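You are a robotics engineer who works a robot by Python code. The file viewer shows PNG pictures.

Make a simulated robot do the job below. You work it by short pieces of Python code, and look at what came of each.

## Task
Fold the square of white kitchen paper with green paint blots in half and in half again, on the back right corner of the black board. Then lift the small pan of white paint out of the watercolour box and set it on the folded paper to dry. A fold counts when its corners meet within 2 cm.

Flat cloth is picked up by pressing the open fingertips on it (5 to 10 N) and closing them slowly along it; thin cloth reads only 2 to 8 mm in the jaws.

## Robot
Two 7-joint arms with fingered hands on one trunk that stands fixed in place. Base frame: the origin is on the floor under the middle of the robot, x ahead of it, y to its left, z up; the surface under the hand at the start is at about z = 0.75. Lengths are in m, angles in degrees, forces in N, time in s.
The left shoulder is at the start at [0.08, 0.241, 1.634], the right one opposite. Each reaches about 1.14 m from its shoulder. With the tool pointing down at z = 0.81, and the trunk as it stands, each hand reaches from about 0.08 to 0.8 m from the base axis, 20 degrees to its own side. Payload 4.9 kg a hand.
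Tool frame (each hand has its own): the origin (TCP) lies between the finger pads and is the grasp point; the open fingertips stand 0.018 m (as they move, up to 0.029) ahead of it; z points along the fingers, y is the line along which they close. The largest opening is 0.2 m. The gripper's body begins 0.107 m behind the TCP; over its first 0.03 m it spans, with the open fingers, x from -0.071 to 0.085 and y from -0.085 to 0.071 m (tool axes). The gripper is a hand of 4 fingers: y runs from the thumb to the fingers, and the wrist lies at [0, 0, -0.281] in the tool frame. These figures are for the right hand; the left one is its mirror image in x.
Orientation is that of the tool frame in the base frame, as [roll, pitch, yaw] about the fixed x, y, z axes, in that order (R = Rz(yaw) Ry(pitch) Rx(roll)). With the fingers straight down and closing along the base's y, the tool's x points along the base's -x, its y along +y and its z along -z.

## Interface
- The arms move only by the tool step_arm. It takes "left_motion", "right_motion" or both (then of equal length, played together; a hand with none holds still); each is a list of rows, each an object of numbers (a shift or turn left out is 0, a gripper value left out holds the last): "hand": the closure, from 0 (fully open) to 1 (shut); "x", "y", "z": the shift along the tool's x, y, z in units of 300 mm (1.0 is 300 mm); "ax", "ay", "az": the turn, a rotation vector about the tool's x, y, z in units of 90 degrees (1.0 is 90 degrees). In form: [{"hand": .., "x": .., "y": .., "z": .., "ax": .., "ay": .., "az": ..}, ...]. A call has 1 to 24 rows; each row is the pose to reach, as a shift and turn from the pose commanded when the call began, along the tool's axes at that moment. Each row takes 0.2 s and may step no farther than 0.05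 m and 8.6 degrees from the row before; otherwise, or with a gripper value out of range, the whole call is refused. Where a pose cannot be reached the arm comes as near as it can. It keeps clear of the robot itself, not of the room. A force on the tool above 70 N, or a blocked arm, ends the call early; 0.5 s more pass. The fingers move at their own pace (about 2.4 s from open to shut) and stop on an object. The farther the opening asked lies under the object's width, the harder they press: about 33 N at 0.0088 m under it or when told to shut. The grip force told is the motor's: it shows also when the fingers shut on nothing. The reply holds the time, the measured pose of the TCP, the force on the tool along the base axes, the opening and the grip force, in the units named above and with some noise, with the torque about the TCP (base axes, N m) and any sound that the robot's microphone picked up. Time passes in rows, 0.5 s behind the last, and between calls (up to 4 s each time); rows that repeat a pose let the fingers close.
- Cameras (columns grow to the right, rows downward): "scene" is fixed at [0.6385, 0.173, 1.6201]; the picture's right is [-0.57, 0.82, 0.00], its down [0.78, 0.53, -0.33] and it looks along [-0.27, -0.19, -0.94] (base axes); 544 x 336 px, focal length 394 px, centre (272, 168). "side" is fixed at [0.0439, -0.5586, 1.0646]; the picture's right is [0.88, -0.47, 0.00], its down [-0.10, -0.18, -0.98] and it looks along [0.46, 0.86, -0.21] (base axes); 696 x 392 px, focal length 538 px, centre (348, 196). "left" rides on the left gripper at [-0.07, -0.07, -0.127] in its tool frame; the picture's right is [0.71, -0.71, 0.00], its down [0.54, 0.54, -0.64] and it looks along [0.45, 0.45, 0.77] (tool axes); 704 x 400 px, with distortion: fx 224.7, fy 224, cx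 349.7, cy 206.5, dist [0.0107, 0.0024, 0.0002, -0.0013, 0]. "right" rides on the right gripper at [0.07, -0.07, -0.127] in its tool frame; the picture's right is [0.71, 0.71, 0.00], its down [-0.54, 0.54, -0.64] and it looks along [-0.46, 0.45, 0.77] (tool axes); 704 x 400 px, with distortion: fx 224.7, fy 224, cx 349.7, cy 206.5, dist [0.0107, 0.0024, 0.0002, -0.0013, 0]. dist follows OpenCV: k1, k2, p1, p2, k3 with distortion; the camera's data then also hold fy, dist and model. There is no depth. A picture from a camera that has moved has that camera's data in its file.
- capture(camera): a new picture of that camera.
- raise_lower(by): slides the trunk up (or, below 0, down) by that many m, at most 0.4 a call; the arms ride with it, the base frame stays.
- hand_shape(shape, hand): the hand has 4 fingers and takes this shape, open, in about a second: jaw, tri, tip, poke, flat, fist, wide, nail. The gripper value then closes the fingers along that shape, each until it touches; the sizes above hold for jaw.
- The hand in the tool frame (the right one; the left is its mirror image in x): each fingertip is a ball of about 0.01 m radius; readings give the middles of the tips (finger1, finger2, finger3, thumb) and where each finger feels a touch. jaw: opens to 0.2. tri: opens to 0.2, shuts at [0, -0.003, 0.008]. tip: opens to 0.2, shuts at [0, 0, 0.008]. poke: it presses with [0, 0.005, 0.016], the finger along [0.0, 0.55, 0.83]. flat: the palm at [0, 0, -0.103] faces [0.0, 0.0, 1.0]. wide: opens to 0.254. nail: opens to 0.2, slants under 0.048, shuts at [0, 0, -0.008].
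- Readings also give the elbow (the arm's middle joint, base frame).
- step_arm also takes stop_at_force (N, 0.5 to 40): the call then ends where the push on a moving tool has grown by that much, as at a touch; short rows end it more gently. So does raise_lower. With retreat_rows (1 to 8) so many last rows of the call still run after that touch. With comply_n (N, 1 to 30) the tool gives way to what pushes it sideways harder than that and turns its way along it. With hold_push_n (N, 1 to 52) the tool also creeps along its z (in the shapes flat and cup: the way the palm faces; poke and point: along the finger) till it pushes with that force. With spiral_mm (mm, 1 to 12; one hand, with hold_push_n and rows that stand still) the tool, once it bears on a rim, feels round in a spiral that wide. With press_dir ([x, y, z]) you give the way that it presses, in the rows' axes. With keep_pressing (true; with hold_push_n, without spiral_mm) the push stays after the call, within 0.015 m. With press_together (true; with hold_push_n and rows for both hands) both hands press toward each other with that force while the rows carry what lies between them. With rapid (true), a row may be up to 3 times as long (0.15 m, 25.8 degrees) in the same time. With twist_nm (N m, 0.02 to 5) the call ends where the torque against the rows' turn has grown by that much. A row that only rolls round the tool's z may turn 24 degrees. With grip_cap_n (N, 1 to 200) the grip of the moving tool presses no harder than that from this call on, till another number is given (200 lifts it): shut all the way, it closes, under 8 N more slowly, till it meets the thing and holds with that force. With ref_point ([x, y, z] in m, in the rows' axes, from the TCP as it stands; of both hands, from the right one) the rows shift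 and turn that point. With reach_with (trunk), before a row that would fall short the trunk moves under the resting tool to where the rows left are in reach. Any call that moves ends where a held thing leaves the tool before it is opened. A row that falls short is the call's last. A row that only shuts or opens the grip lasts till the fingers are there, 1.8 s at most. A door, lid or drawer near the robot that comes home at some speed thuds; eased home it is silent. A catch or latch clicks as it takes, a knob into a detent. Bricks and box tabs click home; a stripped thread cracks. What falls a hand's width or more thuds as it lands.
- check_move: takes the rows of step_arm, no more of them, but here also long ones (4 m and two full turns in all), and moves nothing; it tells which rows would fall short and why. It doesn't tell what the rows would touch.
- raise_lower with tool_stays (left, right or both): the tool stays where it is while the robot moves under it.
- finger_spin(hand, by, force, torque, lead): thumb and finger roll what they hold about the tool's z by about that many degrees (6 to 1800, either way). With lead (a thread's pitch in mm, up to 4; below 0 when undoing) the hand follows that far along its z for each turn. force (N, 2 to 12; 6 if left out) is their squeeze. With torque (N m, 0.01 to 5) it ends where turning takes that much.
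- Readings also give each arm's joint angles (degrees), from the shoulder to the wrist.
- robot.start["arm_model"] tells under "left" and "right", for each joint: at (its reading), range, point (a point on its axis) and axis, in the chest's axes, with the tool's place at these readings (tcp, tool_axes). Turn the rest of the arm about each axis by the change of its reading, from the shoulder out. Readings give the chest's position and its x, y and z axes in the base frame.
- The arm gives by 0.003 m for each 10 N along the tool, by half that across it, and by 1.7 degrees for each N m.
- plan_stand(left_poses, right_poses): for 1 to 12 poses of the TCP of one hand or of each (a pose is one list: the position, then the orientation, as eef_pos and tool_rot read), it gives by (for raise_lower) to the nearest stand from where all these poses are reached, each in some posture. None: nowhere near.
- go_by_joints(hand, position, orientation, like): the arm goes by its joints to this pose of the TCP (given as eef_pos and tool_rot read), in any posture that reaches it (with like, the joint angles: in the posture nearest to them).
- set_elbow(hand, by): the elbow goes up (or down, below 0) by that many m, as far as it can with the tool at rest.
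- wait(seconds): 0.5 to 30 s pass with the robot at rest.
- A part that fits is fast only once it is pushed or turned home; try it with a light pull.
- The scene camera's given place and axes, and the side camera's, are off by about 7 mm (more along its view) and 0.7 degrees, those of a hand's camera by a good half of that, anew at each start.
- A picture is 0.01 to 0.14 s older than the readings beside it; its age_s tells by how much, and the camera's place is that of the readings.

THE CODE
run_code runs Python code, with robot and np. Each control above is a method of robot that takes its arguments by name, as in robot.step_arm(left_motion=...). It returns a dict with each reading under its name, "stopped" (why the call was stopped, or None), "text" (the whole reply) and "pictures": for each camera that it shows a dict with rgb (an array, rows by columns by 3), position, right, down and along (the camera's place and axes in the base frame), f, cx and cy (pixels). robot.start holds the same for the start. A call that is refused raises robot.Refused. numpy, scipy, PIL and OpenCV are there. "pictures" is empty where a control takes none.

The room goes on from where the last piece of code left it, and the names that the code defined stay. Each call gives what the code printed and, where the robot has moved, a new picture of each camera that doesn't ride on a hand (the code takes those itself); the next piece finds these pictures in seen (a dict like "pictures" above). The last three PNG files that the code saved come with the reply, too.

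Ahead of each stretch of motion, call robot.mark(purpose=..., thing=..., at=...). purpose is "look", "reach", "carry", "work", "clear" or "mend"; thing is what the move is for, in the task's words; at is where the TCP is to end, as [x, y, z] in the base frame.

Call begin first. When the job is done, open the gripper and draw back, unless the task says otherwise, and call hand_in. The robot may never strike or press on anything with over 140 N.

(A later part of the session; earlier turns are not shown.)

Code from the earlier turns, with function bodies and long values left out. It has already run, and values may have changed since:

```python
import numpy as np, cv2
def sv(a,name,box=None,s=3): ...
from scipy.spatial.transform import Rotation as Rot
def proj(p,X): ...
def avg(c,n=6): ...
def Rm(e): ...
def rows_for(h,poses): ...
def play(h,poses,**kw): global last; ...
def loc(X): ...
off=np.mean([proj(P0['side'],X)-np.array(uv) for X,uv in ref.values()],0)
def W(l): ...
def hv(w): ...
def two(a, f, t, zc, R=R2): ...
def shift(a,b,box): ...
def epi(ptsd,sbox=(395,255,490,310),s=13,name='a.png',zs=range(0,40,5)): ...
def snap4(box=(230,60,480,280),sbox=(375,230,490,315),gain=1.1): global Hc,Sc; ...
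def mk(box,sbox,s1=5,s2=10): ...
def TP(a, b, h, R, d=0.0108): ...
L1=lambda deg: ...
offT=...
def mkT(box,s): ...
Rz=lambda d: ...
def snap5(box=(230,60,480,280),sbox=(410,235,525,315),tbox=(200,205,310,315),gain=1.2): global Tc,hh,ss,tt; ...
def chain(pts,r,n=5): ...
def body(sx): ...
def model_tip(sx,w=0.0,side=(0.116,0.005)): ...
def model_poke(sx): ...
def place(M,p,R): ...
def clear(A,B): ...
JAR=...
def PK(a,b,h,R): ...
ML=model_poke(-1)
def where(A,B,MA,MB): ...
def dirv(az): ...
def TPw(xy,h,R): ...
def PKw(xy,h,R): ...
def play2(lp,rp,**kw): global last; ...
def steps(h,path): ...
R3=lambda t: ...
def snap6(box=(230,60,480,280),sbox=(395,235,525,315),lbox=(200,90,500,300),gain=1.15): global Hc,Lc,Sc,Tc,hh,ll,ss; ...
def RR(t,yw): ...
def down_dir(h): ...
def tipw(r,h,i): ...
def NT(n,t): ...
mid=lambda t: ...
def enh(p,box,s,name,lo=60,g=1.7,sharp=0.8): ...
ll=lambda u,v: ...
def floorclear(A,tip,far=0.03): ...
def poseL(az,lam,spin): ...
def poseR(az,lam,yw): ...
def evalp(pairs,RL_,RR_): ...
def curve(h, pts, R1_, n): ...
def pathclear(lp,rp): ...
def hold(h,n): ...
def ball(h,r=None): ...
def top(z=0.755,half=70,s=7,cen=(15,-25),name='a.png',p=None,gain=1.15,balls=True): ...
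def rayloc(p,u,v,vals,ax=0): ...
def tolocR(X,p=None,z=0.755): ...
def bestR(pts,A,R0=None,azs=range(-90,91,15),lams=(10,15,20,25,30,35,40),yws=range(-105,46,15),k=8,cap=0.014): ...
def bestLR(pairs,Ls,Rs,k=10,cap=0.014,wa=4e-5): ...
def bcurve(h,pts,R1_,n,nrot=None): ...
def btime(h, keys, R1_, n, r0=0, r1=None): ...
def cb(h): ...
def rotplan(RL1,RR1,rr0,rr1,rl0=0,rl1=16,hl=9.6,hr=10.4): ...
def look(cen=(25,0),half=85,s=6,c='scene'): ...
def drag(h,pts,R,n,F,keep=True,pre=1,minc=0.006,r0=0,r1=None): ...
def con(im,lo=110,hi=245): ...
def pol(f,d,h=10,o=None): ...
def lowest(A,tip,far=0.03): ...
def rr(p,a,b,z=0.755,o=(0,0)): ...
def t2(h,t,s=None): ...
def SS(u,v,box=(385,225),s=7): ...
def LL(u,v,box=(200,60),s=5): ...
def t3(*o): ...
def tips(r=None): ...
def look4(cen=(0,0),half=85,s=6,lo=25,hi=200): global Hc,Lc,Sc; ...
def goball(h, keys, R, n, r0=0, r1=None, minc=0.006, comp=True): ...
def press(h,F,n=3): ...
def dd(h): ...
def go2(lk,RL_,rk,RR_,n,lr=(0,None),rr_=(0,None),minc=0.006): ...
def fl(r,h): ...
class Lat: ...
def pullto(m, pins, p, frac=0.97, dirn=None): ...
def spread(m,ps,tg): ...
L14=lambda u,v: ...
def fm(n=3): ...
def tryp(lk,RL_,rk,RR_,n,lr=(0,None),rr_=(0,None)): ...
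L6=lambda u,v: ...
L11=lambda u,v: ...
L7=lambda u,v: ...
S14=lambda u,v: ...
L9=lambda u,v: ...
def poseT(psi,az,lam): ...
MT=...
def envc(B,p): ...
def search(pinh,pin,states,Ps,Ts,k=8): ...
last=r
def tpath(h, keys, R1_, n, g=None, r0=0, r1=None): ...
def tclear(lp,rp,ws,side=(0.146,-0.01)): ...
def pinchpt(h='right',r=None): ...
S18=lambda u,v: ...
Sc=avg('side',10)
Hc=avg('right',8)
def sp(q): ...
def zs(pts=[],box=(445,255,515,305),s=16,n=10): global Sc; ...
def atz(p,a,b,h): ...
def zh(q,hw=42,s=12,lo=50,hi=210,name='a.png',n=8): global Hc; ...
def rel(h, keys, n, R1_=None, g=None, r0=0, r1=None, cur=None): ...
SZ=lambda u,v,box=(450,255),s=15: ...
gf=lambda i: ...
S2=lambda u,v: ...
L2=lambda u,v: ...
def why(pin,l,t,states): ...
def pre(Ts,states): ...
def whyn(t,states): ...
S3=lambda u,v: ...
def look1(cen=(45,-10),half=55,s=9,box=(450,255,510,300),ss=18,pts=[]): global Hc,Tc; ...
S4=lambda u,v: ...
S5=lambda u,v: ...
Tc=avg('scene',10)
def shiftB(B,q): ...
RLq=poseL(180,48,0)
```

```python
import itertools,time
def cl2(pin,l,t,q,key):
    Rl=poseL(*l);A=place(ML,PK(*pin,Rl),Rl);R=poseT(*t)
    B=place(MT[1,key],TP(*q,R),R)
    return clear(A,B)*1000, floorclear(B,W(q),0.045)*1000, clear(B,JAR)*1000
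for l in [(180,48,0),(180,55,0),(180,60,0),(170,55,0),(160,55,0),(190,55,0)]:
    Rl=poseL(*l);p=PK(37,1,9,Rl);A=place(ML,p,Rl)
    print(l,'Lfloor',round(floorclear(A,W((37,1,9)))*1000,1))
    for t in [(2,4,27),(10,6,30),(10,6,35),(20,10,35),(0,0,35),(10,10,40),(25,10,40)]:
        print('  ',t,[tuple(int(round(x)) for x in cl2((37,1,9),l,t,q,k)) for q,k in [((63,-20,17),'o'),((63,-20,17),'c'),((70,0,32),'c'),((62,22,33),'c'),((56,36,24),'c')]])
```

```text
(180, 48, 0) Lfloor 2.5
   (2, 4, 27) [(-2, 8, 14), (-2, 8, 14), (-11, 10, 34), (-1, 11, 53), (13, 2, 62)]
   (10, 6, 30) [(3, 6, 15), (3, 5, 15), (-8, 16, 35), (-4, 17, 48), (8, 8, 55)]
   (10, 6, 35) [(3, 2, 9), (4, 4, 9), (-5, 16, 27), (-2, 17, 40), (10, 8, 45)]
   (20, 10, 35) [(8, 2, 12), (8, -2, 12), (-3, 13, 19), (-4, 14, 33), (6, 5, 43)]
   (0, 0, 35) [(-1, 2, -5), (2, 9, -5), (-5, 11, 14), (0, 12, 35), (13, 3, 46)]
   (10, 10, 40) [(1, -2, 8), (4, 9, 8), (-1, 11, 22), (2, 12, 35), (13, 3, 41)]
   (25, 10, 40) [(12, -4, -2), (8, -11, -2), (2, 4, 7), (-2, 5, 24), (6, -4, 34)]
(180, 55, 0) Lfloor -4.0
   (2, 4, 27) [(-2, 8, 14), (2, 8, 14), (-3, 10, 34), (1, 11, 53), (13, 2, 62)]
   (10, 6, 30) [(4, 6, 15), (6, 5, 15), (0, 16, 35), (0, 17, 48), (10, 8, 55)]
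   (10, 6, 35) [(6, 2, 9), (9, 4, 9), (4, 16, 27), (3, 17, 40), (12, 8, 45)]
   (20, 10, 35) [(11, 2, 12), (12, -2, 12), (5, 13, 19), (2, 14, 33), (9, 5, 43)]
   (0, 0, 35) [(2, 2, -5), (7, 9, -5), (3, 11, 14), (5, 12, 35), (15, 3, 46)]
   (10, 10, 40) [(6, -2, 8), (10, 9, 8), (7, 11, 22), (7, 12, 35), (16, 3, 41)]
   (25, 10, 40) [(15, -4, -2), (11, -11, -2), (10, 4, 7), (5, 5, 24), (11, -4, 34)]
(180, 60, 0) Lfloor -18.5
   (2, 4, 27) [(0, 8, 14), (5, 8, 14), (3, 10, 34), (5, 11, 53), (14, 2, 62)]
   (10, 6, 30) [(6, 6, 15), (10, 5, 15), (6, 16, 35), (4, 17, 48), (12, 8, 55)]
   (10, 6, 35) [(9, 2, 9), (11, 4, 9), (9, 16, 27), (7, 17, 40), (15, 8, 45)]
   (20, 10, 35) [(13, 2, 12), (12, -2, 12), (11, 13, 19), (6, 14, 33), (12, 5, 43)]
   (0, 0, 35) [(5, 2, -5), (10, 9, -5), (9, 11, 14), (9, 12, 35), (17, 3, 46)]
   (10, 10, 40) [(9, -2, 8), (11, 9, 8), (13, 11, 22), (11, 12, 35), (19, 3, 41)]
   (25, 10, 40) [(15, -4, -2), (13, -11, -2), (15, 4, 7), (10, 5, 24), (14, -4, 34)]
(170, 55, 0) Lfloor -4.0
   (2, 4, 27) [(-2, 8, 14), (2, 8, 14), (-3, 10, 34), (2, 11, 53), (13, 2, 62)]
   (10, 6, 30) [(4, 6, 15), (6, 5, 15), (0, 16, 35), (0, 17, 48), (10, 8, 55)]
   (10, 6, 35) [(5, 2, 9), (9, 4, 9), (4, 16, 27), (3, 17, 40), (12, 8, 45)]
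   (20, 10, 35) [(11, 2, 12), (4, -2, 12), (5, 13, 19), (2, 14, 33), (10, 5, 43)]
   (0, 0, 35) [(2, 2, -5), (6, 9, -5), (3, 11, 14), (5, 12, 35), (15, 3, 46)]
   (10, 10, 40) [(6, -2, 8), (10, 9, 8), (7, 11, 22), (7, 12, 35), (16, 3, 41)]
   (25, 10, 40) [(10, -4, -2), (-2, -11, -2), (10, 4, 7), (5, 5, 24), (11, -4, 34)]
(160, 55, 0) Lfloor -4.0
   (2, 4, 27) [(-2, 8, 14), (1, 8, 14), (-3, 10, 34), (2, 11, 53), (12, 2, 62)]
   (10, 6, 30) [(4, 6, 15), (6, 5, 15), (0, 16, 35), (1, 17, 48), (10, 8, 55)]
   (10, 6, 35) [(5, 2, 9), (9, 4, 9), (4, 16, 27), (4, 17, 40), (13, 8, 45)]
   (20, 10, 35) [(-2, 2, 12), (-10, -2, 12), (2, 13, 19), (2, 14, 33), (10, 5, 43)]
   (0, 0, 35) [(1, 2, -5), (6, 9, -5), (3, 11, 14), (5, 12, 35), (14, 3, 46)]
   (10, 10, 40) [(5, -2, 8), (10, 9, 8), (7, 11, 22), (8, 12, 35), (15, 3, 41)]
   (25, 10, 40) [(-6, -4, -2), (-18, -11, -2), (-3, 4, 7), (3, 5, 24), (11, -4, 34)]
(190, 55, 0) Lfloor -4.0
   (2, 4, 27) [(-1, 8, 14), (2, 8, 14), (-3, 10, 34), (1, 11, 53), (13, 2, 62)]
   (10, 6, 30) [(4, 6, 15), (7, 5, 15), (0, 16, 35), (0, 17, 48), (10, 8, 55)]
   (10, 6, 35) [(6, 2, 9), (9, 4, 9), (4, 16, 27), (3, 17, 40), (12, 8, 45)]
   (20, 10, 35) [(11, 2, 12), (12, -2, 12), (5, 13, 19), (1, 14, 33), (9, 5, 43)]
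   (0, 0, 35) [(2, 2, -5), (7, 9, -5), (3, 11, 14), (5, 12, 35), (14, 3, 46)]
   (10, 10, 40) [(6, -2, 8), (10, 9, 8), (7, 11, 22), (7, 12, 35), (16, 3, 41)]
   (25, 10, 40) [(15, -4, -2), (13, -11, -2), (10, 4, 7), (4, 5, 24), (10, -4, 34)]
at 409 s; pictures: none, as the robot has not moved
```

```python
RLq=poseL(180,50,0);RT=poseT(10,6,30)
n=11
lp=rel('left',[(3,(39,9,24)),(n,(35,1,27))],n,R1_=RLq,r0=2,cur=ball('left'))
rp=rel('right',[(5,(70,-44,55)),(n,(72,-26,44))],n,R1_=RT,g=0.90)
print(*tclear(lp,rp,[0.02]*n),sep='\n')
print([round(clear(place(model_tip(1,0.02,(0.146,-0.012)),b[0],b[1]),JAR)*1000) for b in rp])
print(robot.check_move(left_motion=rows_for('left',lp),right_motion=rows_for('right',rp))['text'])
rr_=rows_for('right',rp);print(np.round([np.degrees(Rot.from_matrix(a[1].T@b[1]).magnitude()) for a,b in zip(rp[:-1],rp[1:])],1),np.round([np.degrees(Rot.from_matrix(a[1].T@b[1]).magnitude()) for a,b in zip(lp[:-1],lp[1:])],1))
```

```text
[0.011 0.01  0.01  0.01  0.011 0.012 0.012 0.012 0.012 0.01  0.009]
[0.008 0.014 0.018 0.018 0.019 0.019 0.016 0.014 0.015 0.017 0.02 ]
[31, 41, 38, 32, 26, 21, 16, 14, 15, 17, 21]
every row is in reach
left fingertips at the last pose, as now bent (base frame): [[0.556, 0.07, 0.808], [0.595, 0.082, 0.834], [0.6, 0.122, 0.808], [0.605, 0.073, 0.777]]
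right fingertips at the last pose, as now bent (base frame): [[0.699, 0.15, 0.819], [0.631, 0.022, 0.788], [0.555, -0.103, 0.809], [0.605, 0.036, 0.805]]
[5.5 6.1 6.6 6.9 6.9 6.9 6.6 6.1 5.5 4.7] [0.  4.4 5.2 5.8 6.2 6.3 6.2 5.8 5.2 4.4]
at 409 s; pictures: scene, side
```

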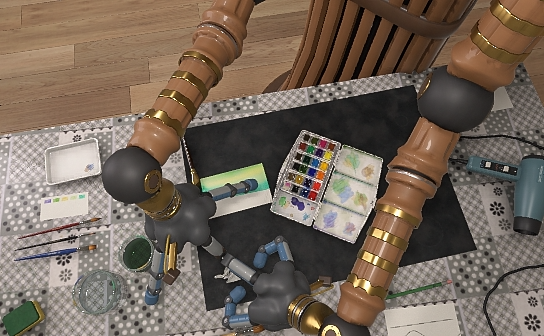

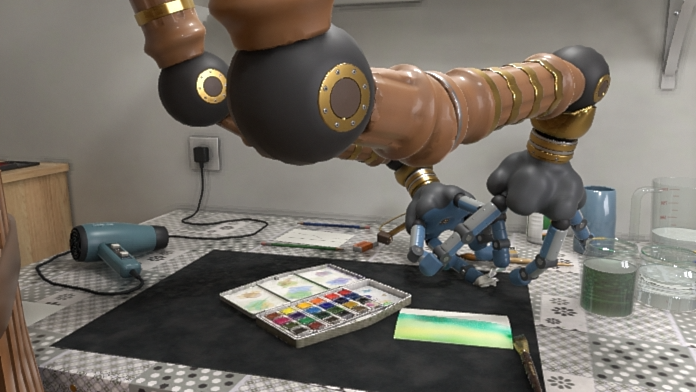

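```python
robot.mark(purpose='reach',thing='kitchen paper',at=list(map(float,rp[-1][0])))
r=play2(lp,rp)
print(ball('left'),pinchpt())
look1(cen=(62,5),half=50,s=9,box=(440,240,530,305),ss=12)
```

```text
t 411.4 stopped None | pos [0.6021, 0.0757, 0.7837] rot [129.8, 0.1, 50.3] F [0.6, 0.1, 0.0] w 0.0002 gf 0.0
t 411.4 stopped None | pos [0.6217, 0.0259, 0.803] rot [-149.6, -2.0, 60.0] F [-0.4, -0.9, -0.5] w 0.0199 gf 0.1
[36.913  -1.8327 26.6183] [ 73.2 -27.5  44.5]
at 411 s; pictures: scene, side, a.png, c.png, b.png
```

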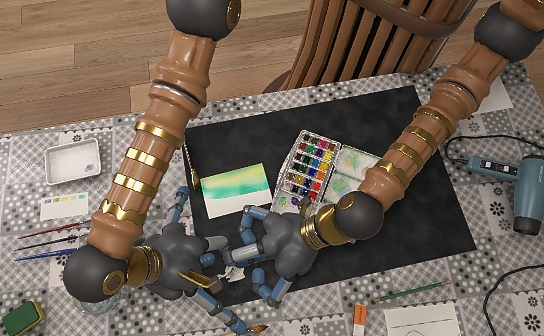

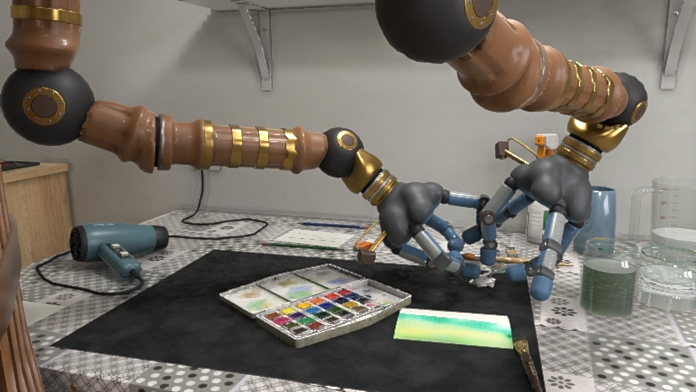

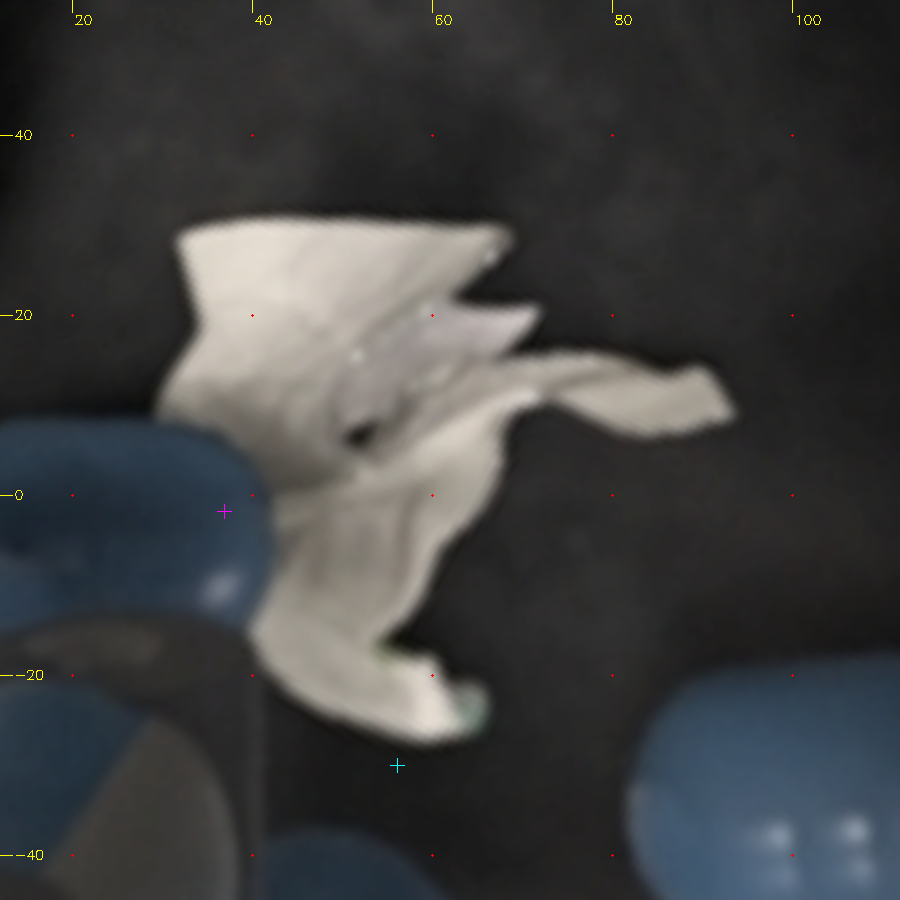

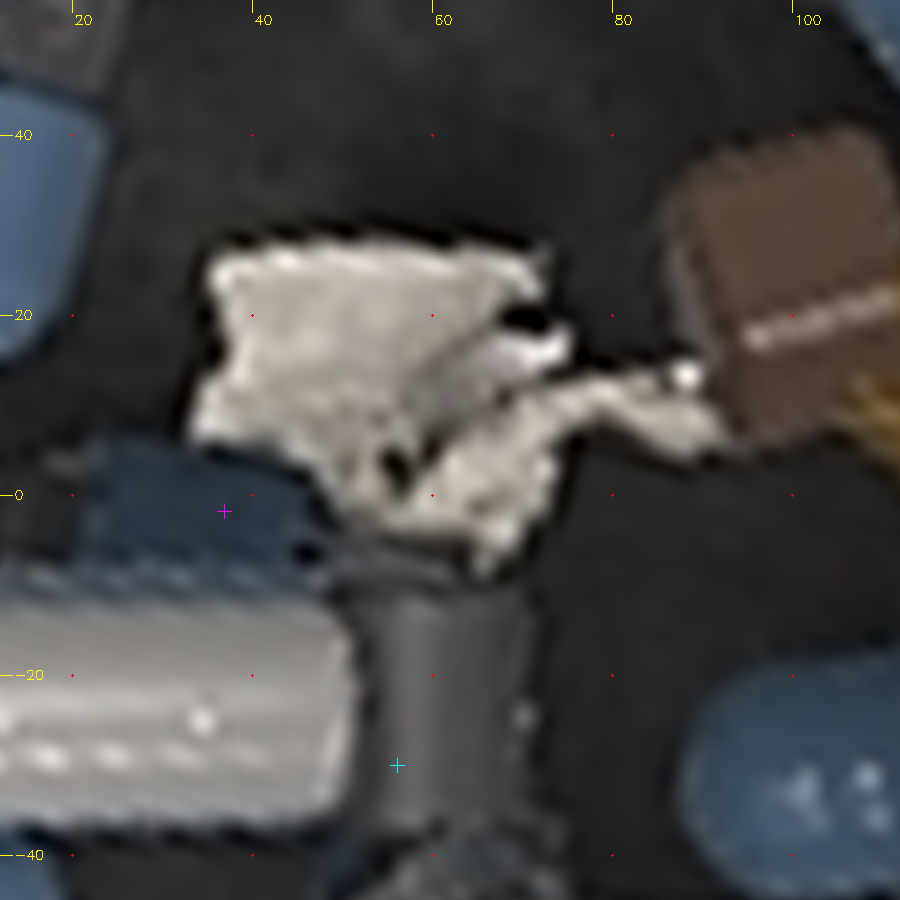

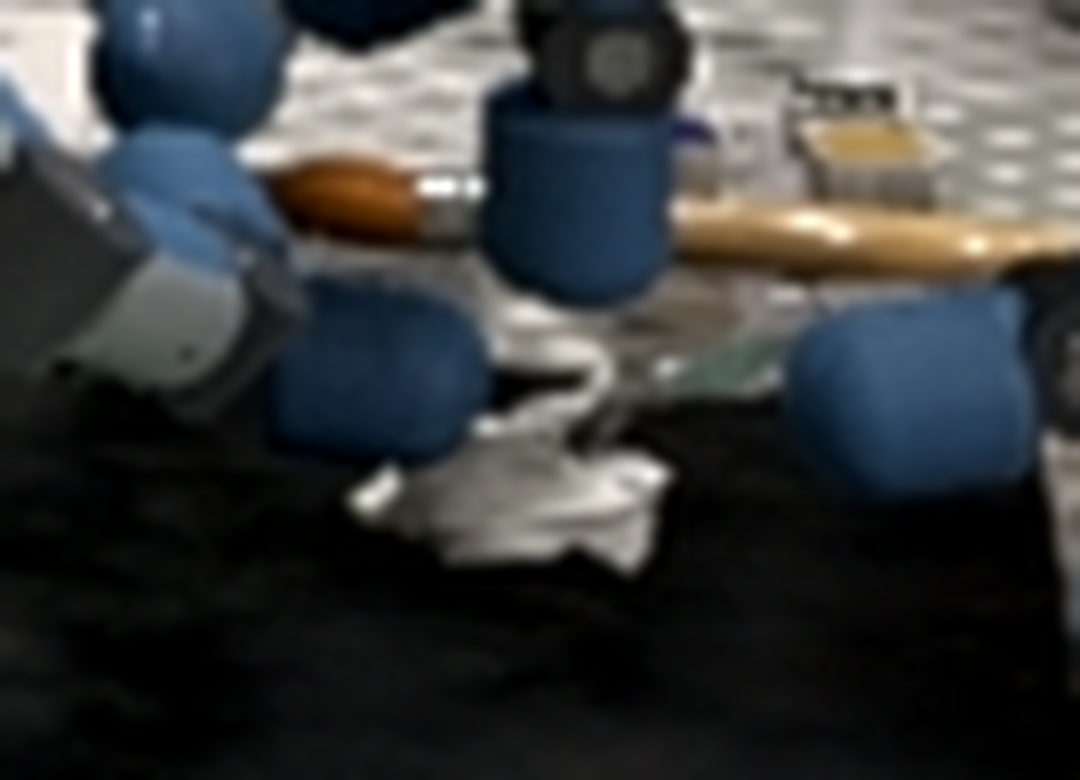

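```python
print('Hc',np.round(loc(np.array(Hc['position']))),'Tc',np.round(loc(np.array(Tc['position']))),'Sc',np.round(loc(np.array(Sc['position']))),offT,off)
for nm,h,t in [('v1',(32,28.5),(35.5,25.5)),('A',(69,29),(72,26)),('B',(72,20.5),(75.5,17.5)),('D',(93.5,9),(92,6)),('D2',(90,14),(89,13)),('left',(29,9),(33.5,7.5)),('hole',(52,6.5),(56,3))]:
    print(nm,t2(h,t))
S=lambda u,v:SZ(u,v,(440,240),12)
print('left',t3(rr(Hc,29,9),S(352,497)))
print('tailC',t3(rr(Hc,64,-24),S(635,572)),t3(rr(Hc,66,-23),S(668,470)),t3(rr(Hc,60,-19),S(625,460)),t3(rr(Hc,41,-16),S(450,560)))
print('D',t3(rr(Hc,93.5,9),S(785,345)),t3(rr(Hc,90,14),S(785,345)))
Lc=avg('left',4)
top(cen=(55,5),half=50,s=9,p=Lc,name='c.png',gain=1.0)
zh((58,0,10),hw=60,s=9)
Sc=avg('side',10);zs([(34,26,10),(30,8,5),(63,-20,17),(68,-21,8),(52,6,22),(70,28,15)],box=(455,255,515,300),s=17,n=10)
```

```text
Hc [ 71.  38. 197.] Tc [ -3.  97. 868.] Sc [   1. -846.  313.] [1.1657 0.2874] [-2.2872 -3.7751]
v1 (array([33.1, 28. ,  8.9]), [0.0008, 0.0008])
A (array([68.9, 28.9, 15.3]), [0.0007, 0.0007])
B (array([72. , 20.9, 17.5]), [0.0008, 0.0008])
D (array([ 94.6,   4.7, -24.3]), [0.002, 0.002])
D2 (array([ 91. ,  11.2, -23.8]), [0.0016, 0.0016])
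left (array([30.8,  9.9, 11.2]), [0.0003, 0.0003])
hole (array([52.9,  6.1,  8.6]), [0.0013, 0.0013])
left (array([28.9,  8.8,  1.6]), [0.0002, 0.0002])
tailC (array([ 64.3, -23.2,   5.5]), [0.0001, 0.0001]) (array([ 67.3, -18.4,  18. ]), [0.0009, 0.0009]) (array([ 61.9, -14.8,  17.8]), [0.001, 0.001]) (array([ 41.1, -16.1,   2.8]), [0.0002, 0.0002])
D (array([87.9, 12.6, 26. ]), [0.003, 0.003]) (array([86.6, 16.7, 24.4]), [0.0013, 0.0013])
at 411 s; pictures: c.png, a.png, b.png
```

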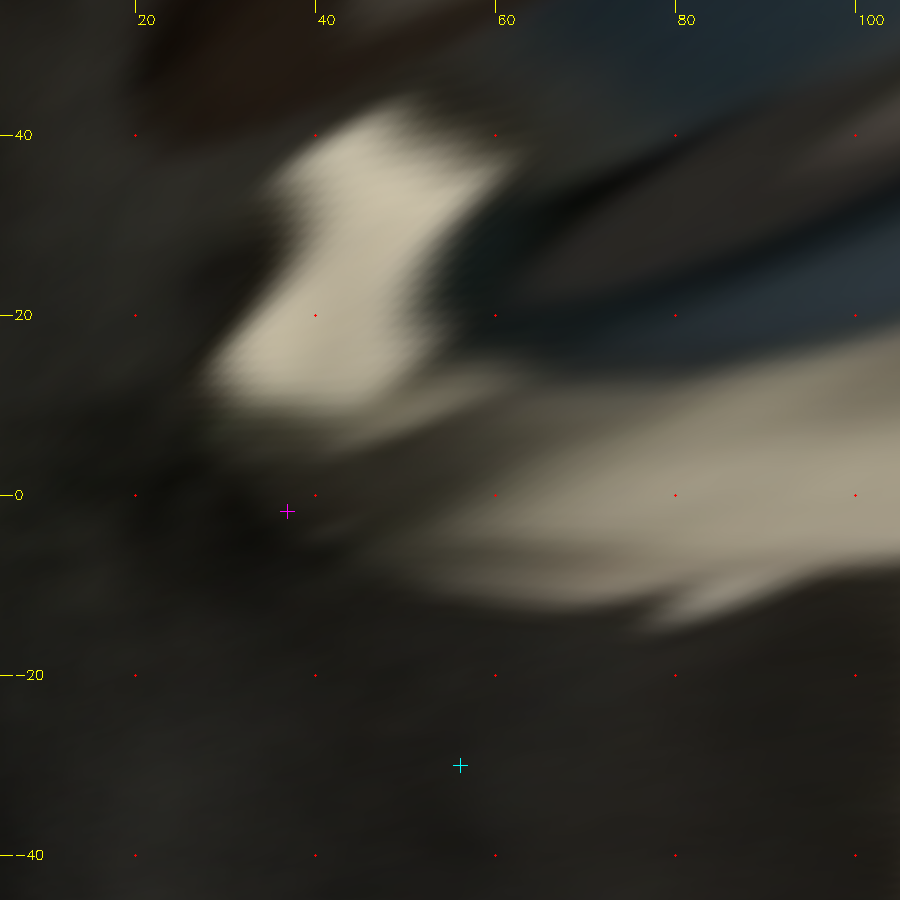

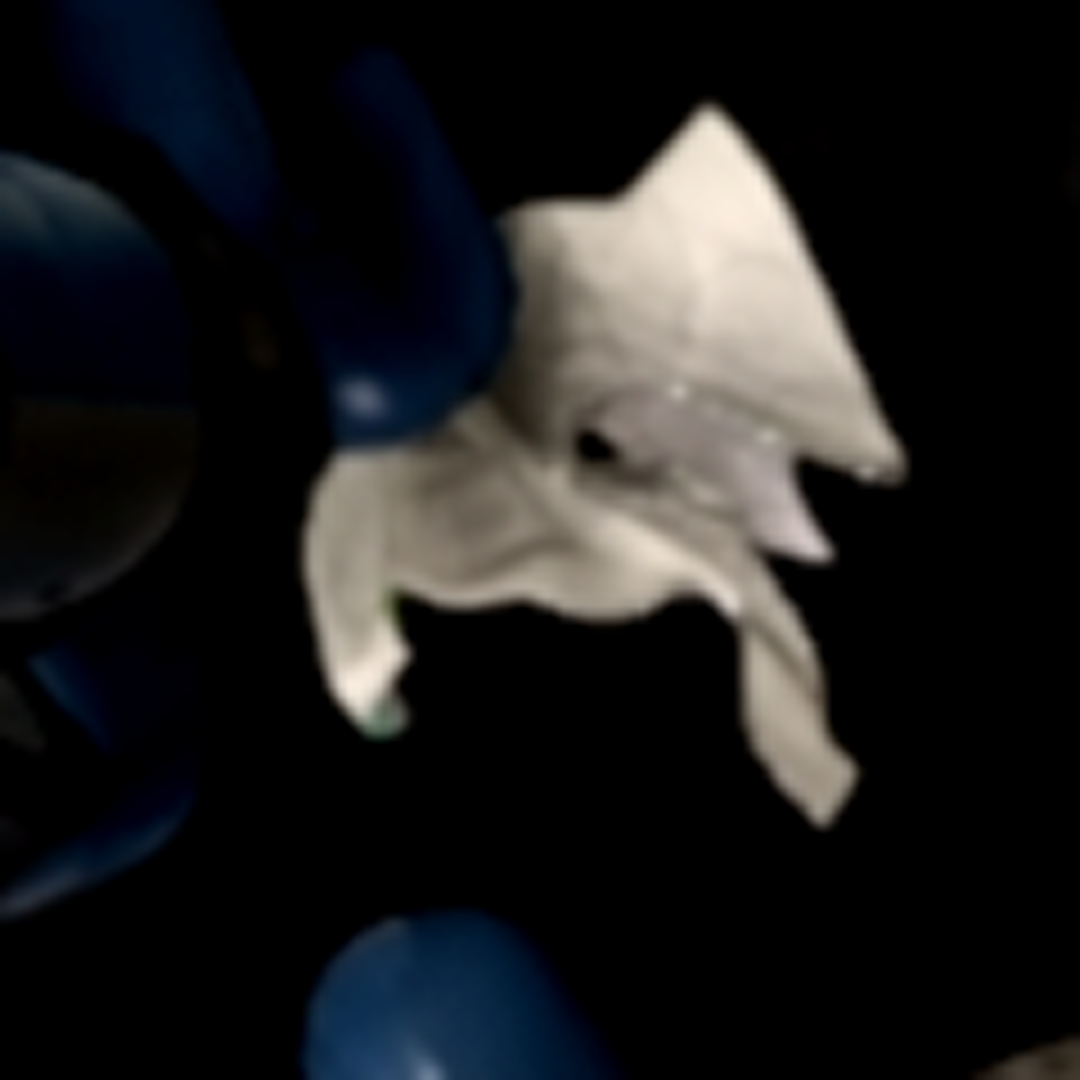

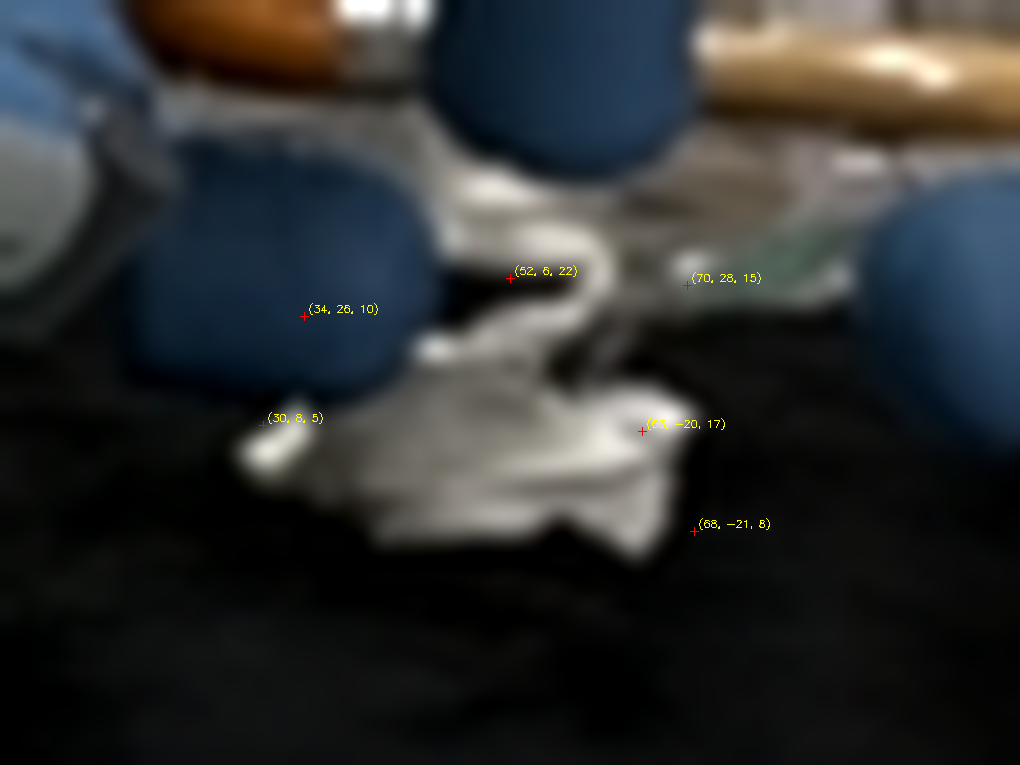

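```python
n=4
lp=rel('left',[(2,(37,3,20)),(n,(37,4,12))],n,cur=ball('left'))
rp=rel('right',[(n,(69,-23,33))],n,g=0.90)
print(*tclear(lp,rp,[0.02]*n),sep='\n')
robot.mark(purpose='work',thing='kitchen paper',at=list(map(float,lp[-1][0])))
r=play2(lp,rp)
r=press('left',7,n=4)
print(ball('left'),pinchpt())
look1(cen=(62,5),half=50,s=9,box=(455,255,515,300),ss=17,pts=[(64,-23,5.5),(67,-18,18),(62,-15,18)])
```

```text
[0.011 0.011 0.01  0.009]
[0.017 0.014 0.01  0.006]
t 412.7 stopped None | pos [0.605, 0.0818, 0.7689] rot [129.7, 0.2, 50.3] F [-0.4, 0.3, 0.5] w 0.0002 gf 0.1
t 412.7 stopped None | pos [0.6219, 0.0334, 0.7926] rot [-149.7, -2.0, 59.9] F [0.4, 0.7, 0.2] w 0.0199 gf 0.1
t 414.0 stopped None | pos [0.6048, 0.0817, 0.764] rot [129.5, 0.3, 50.2] F [-0.9, 0.9, 4.6] w 0.0002 gf 0.1
[35.3643  4.705   9.95  ] [ 51.7033 -23.9284  44.1447]
[35.3643  4.705   9.95  ] [ 68.8 -21.5  34. ]
at 414 s; pictures: scene, side, a.png, c.png, b.png
```

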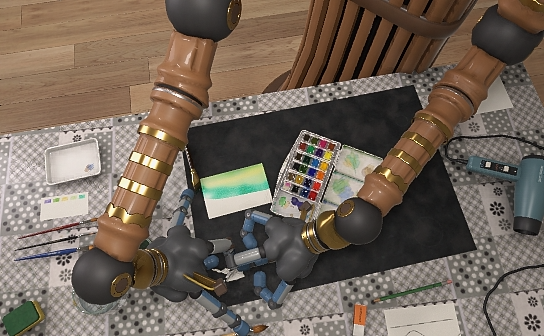

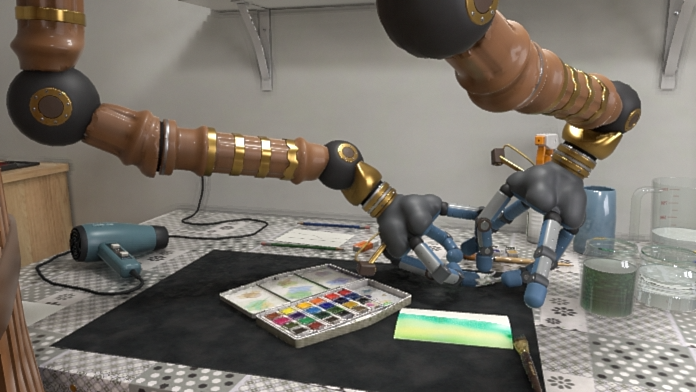

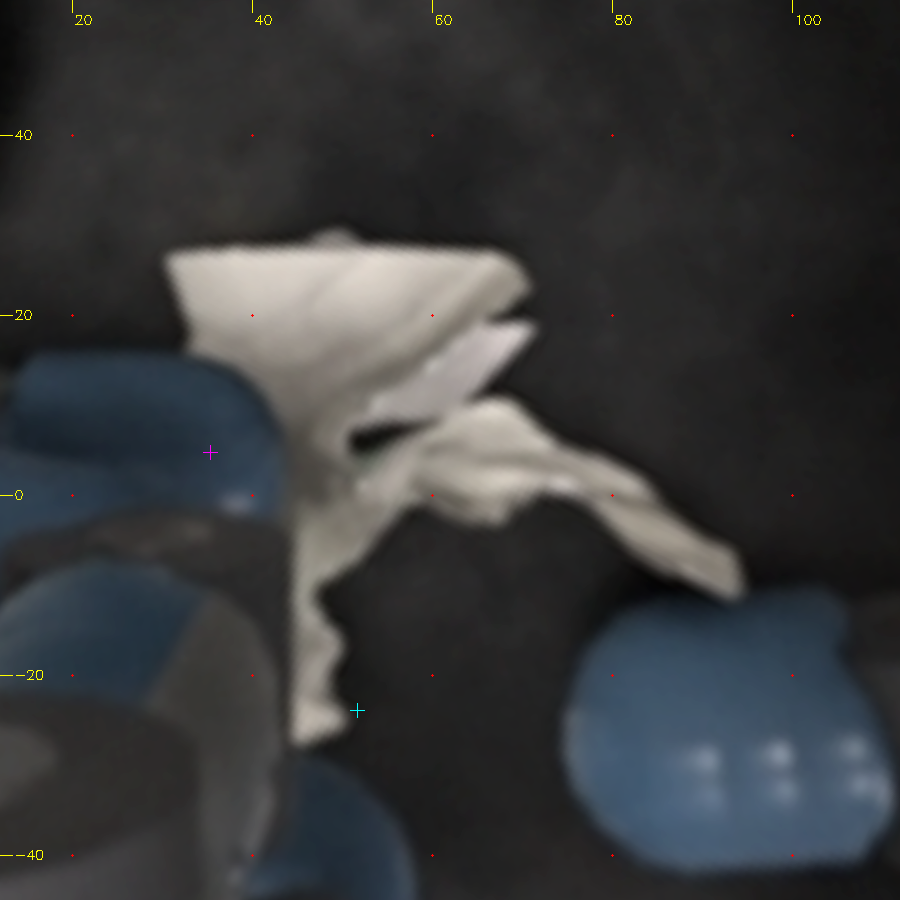

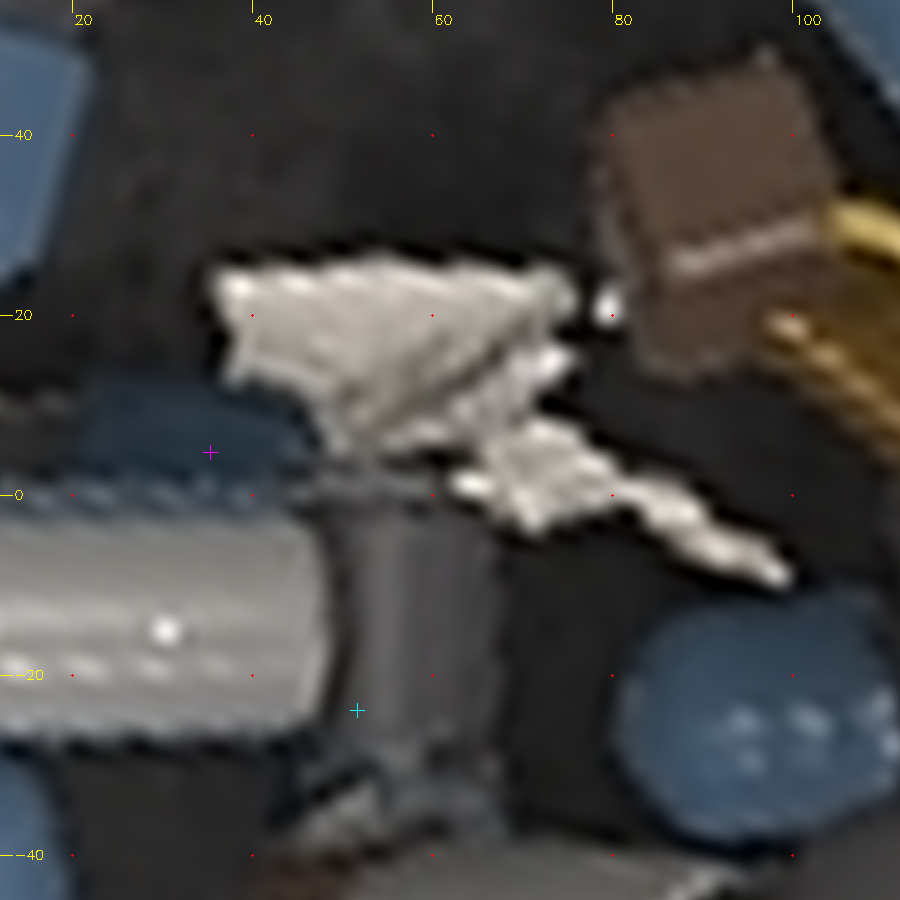

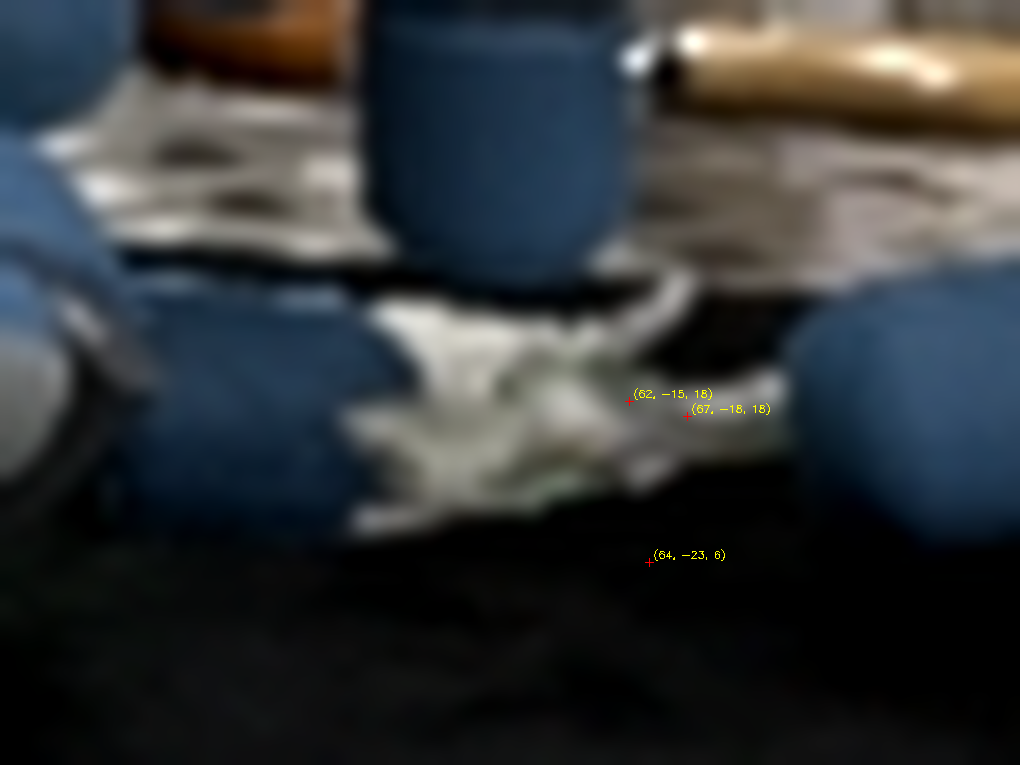

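```python
zh((55,-10,12),hw=50,s=10,lo=20,hi=200)
Lc=avg('left',6);u,v=proj(Lc,W((50,-10,12)));print(u,v,np.round(loc(np.array(Lc['position']))))
sv(con(Lc['rgb'],10,200),'c.png',(int(u-70),int(v-50),int(u+70),int(v+50)),8)
zs([(40,-20,10),(50,-20,10),(60,-20,10),(50,-20,20),(50,-20,30)],box=(455,255,515,300),s=17,n=12)
```

```text
322.7097551754726 184.99119513661878 [-113.  -63.   38.]
at 414 s; pictures: a.png, c.png, b.png
```

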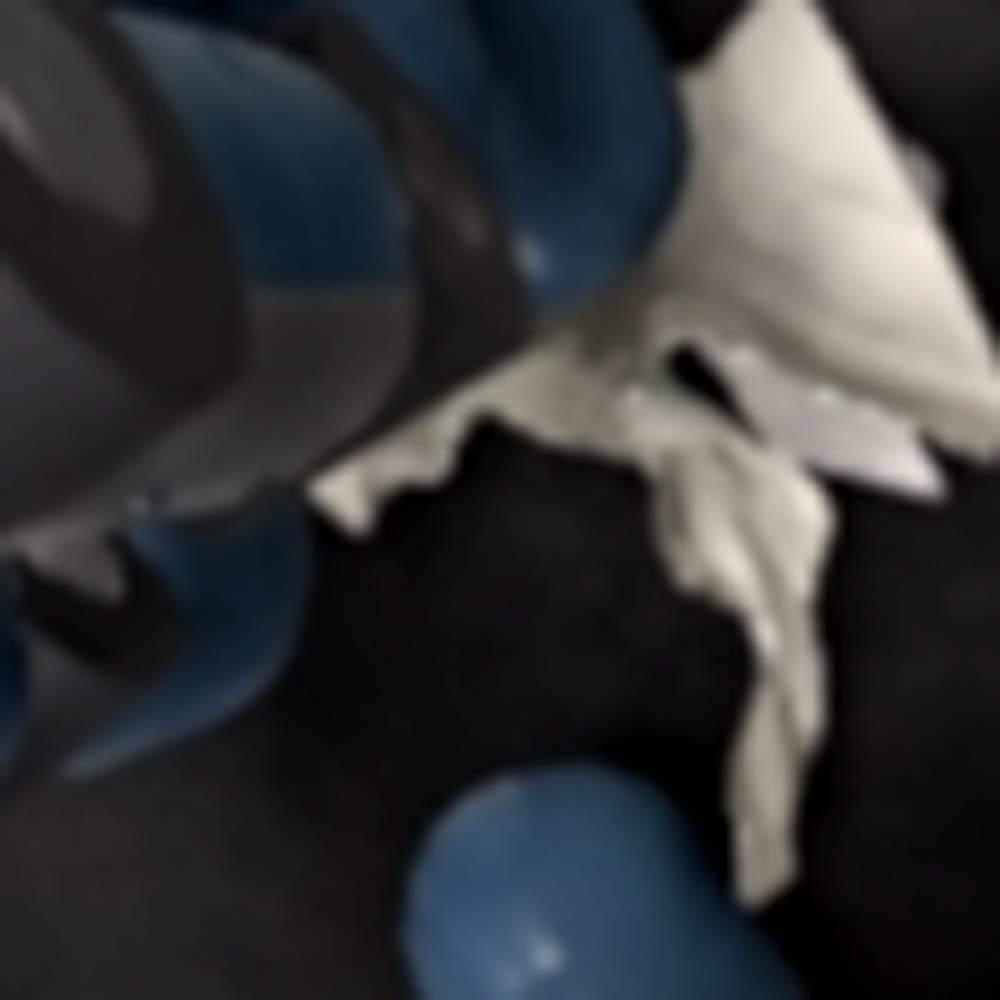

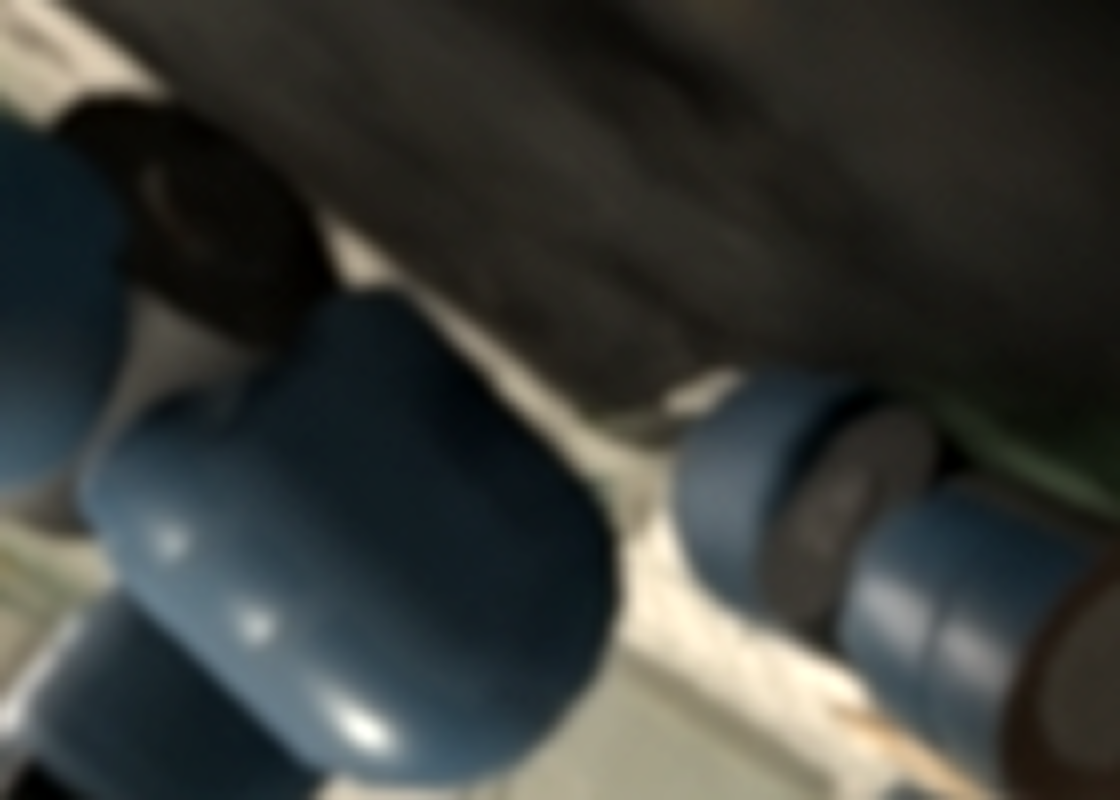

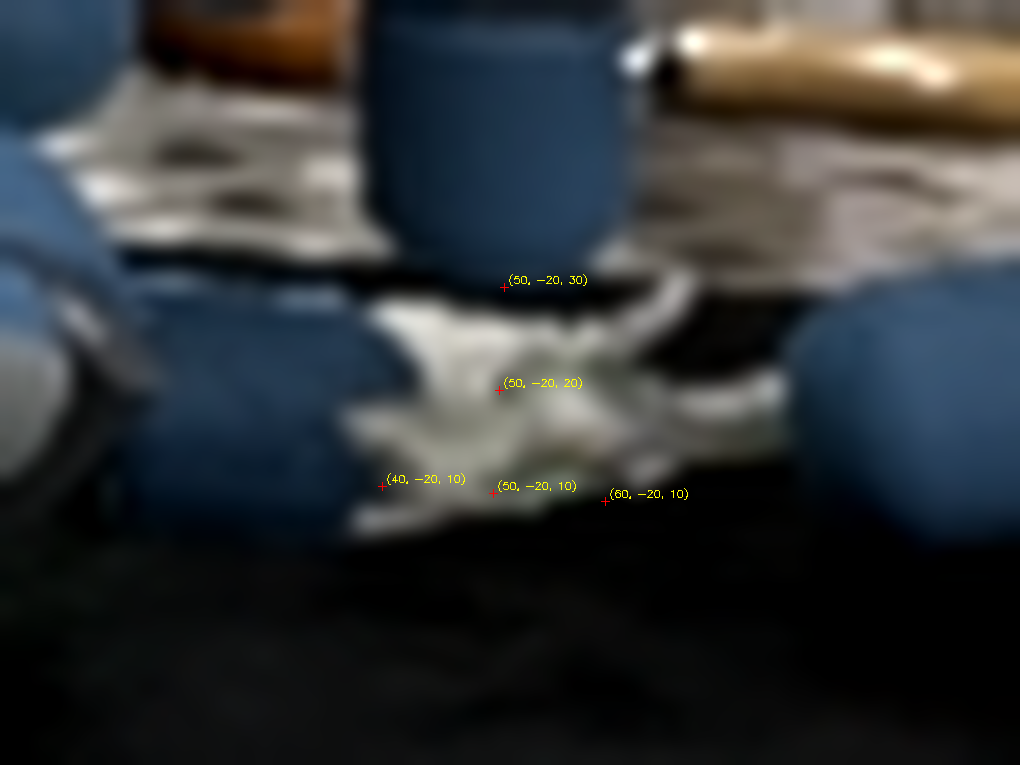

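```python
A_=place(ML,np.array(last['left_eef_pos']),Rm(last['left_tool_rot']))
MO=model_tip(1,0.02,(0.146,-0.012));MC=model_tip(1,0.002,(0.116,0.006))
def ev(t,q,M,A=None):
    R=poseT(*t);B=place(M,TP(*q,R),R)
    return clear(A_ if A is None else A,B)*1000, floorclear(B,W(q),0.045)*1000, clear(B,JAR)*1000
res=[]
for psi in range(-40,50,10):
  for az in range(-80,40,10):
    for lam in (10,15,20,25,30,35,40):
        t=(psi,az,lam);a=ev(t,(48,-21,17),MO);
        if min(a)<-3: continue
        b=ev(t,(48,-21,16),MC)
        res.append((round(min(min(a),min(b)),1),t,np.round(a),np.round(b)))
res.sort(key=lambda x:-x[0])
for x in res[:20]:print(x)
```

```text
(4.9, (10, 10, 20), array([ 5., 13., 44.]), array([ 7.,  8., 43.]))
(4.7, (10, 10, 25), array([ 5., 12., 34.]), array([ 5.,  8., 34.]))
(4.5, (10, 10, 30), array([ 5., 11., 26.]), array([ 4.,  8., 25.]))
(4.3, (10, 10, 35), array([ 4.,  8., 19.]), array([ 4.,  7., 19.]))
(3.8, (20, 20, 35), array([ 5.,  8., 31.]), array([ 4.,  7., 30.]))
(3.5, (10, 10, 40), array([ 4.,  3., 15.]), array([ 4.,  7., 15.]))
(3.5, (20, 20, 40), array([ 4.,  3., 21.]), array([ 4.,  7., 21.]))
(3.4, (0, 0, 20), array([ 3., 13., 36.]), array([ 3.,  8., 35.]))
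(3.3, (0, 0, 25), array([ 3., 12., 24.]), array([ 3.,  8., 23.]))
(3.3, (0, 0, 30), array([ 3., 11., 13.]), array([ 3.,  8., 12.]))
(2.4, (0, 0, 15), array([ 2., 14., 46.]), array([ 3.,  9., 46.]))
(2.4, (0, 0, 35), array([3., 8., 3.]), array([3., 7., 2.]))
(2.4, (20, 20, 30), array([ 5., 11., 41.]), array([ 2.,  8., 40.]))
(1.9, (0, -10, 15), array([ 2., 20., 44.]), array([ 6.,  3., 45.]))
(1.9, (10, 10, 15), array([ 2., 14., 53.]), array([ 7.,  9., 54.]))
(1.8, (10, 0, 15), array([ 2., 20., 51.]), array([ 8.,  3., 51.]))
(1.7, (10, 20, 15), array([ 2.,  7., 57.]), array([ 4.,  3., 57.]))
(1.4, (0, -10, 20), array([ 5., 18., 34.]), array([ 6.,  1., 34.]))
(1.4, (10, 0, 20), array([ 5., 18., 40.]), array([ 8.,  1., 39.]))
(1.3, (-10, -20, 20), array([ 1., 18., 30.]), array([ 3.,  1., 29.]))
at 414 s; pictures: none, as the robot has not moved
```

```python
n=4;RT=poseT(5,5,27)
rp=rel('right',[(n,(50,-24,34))],n,R1_=RT,g=0.89)
print([np.round(clear(A_,place(model_tip(1,0.022,(0.146,-0.012)),b[0],b[1]))*1000,1) for b in rp])
robot.mark(purpose='reach',thing='kitchen paper',at=list(map(float,TP(48,-21,17,RT))))
r=play('right',rp)
print(ball('left'),pinchpt())
look1(cen=(55,0),half=45,s=10,box=(455,255,515,300),ss=17,pts=[(40,-20,10),(50,-20,10),(60,-20,10),(50,-20,20)])
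```

```text
[np.float64(9.5), np.float64(9.1), np.float64(8.7), np.float64(8.7)]
t 415.3 stopped None | pos [0.6039, 0.0426, 0.7926] rot [-152.6, -0.1, 55.7] F [-0.3, -0.5, 0.4] w 0.022 gf 0.0
[35.4896  4.6261  9.9249] [ 48.7 -26.2  33.8]
at 415 s; pictures: scene, side, a.png, c.png, b.png
```

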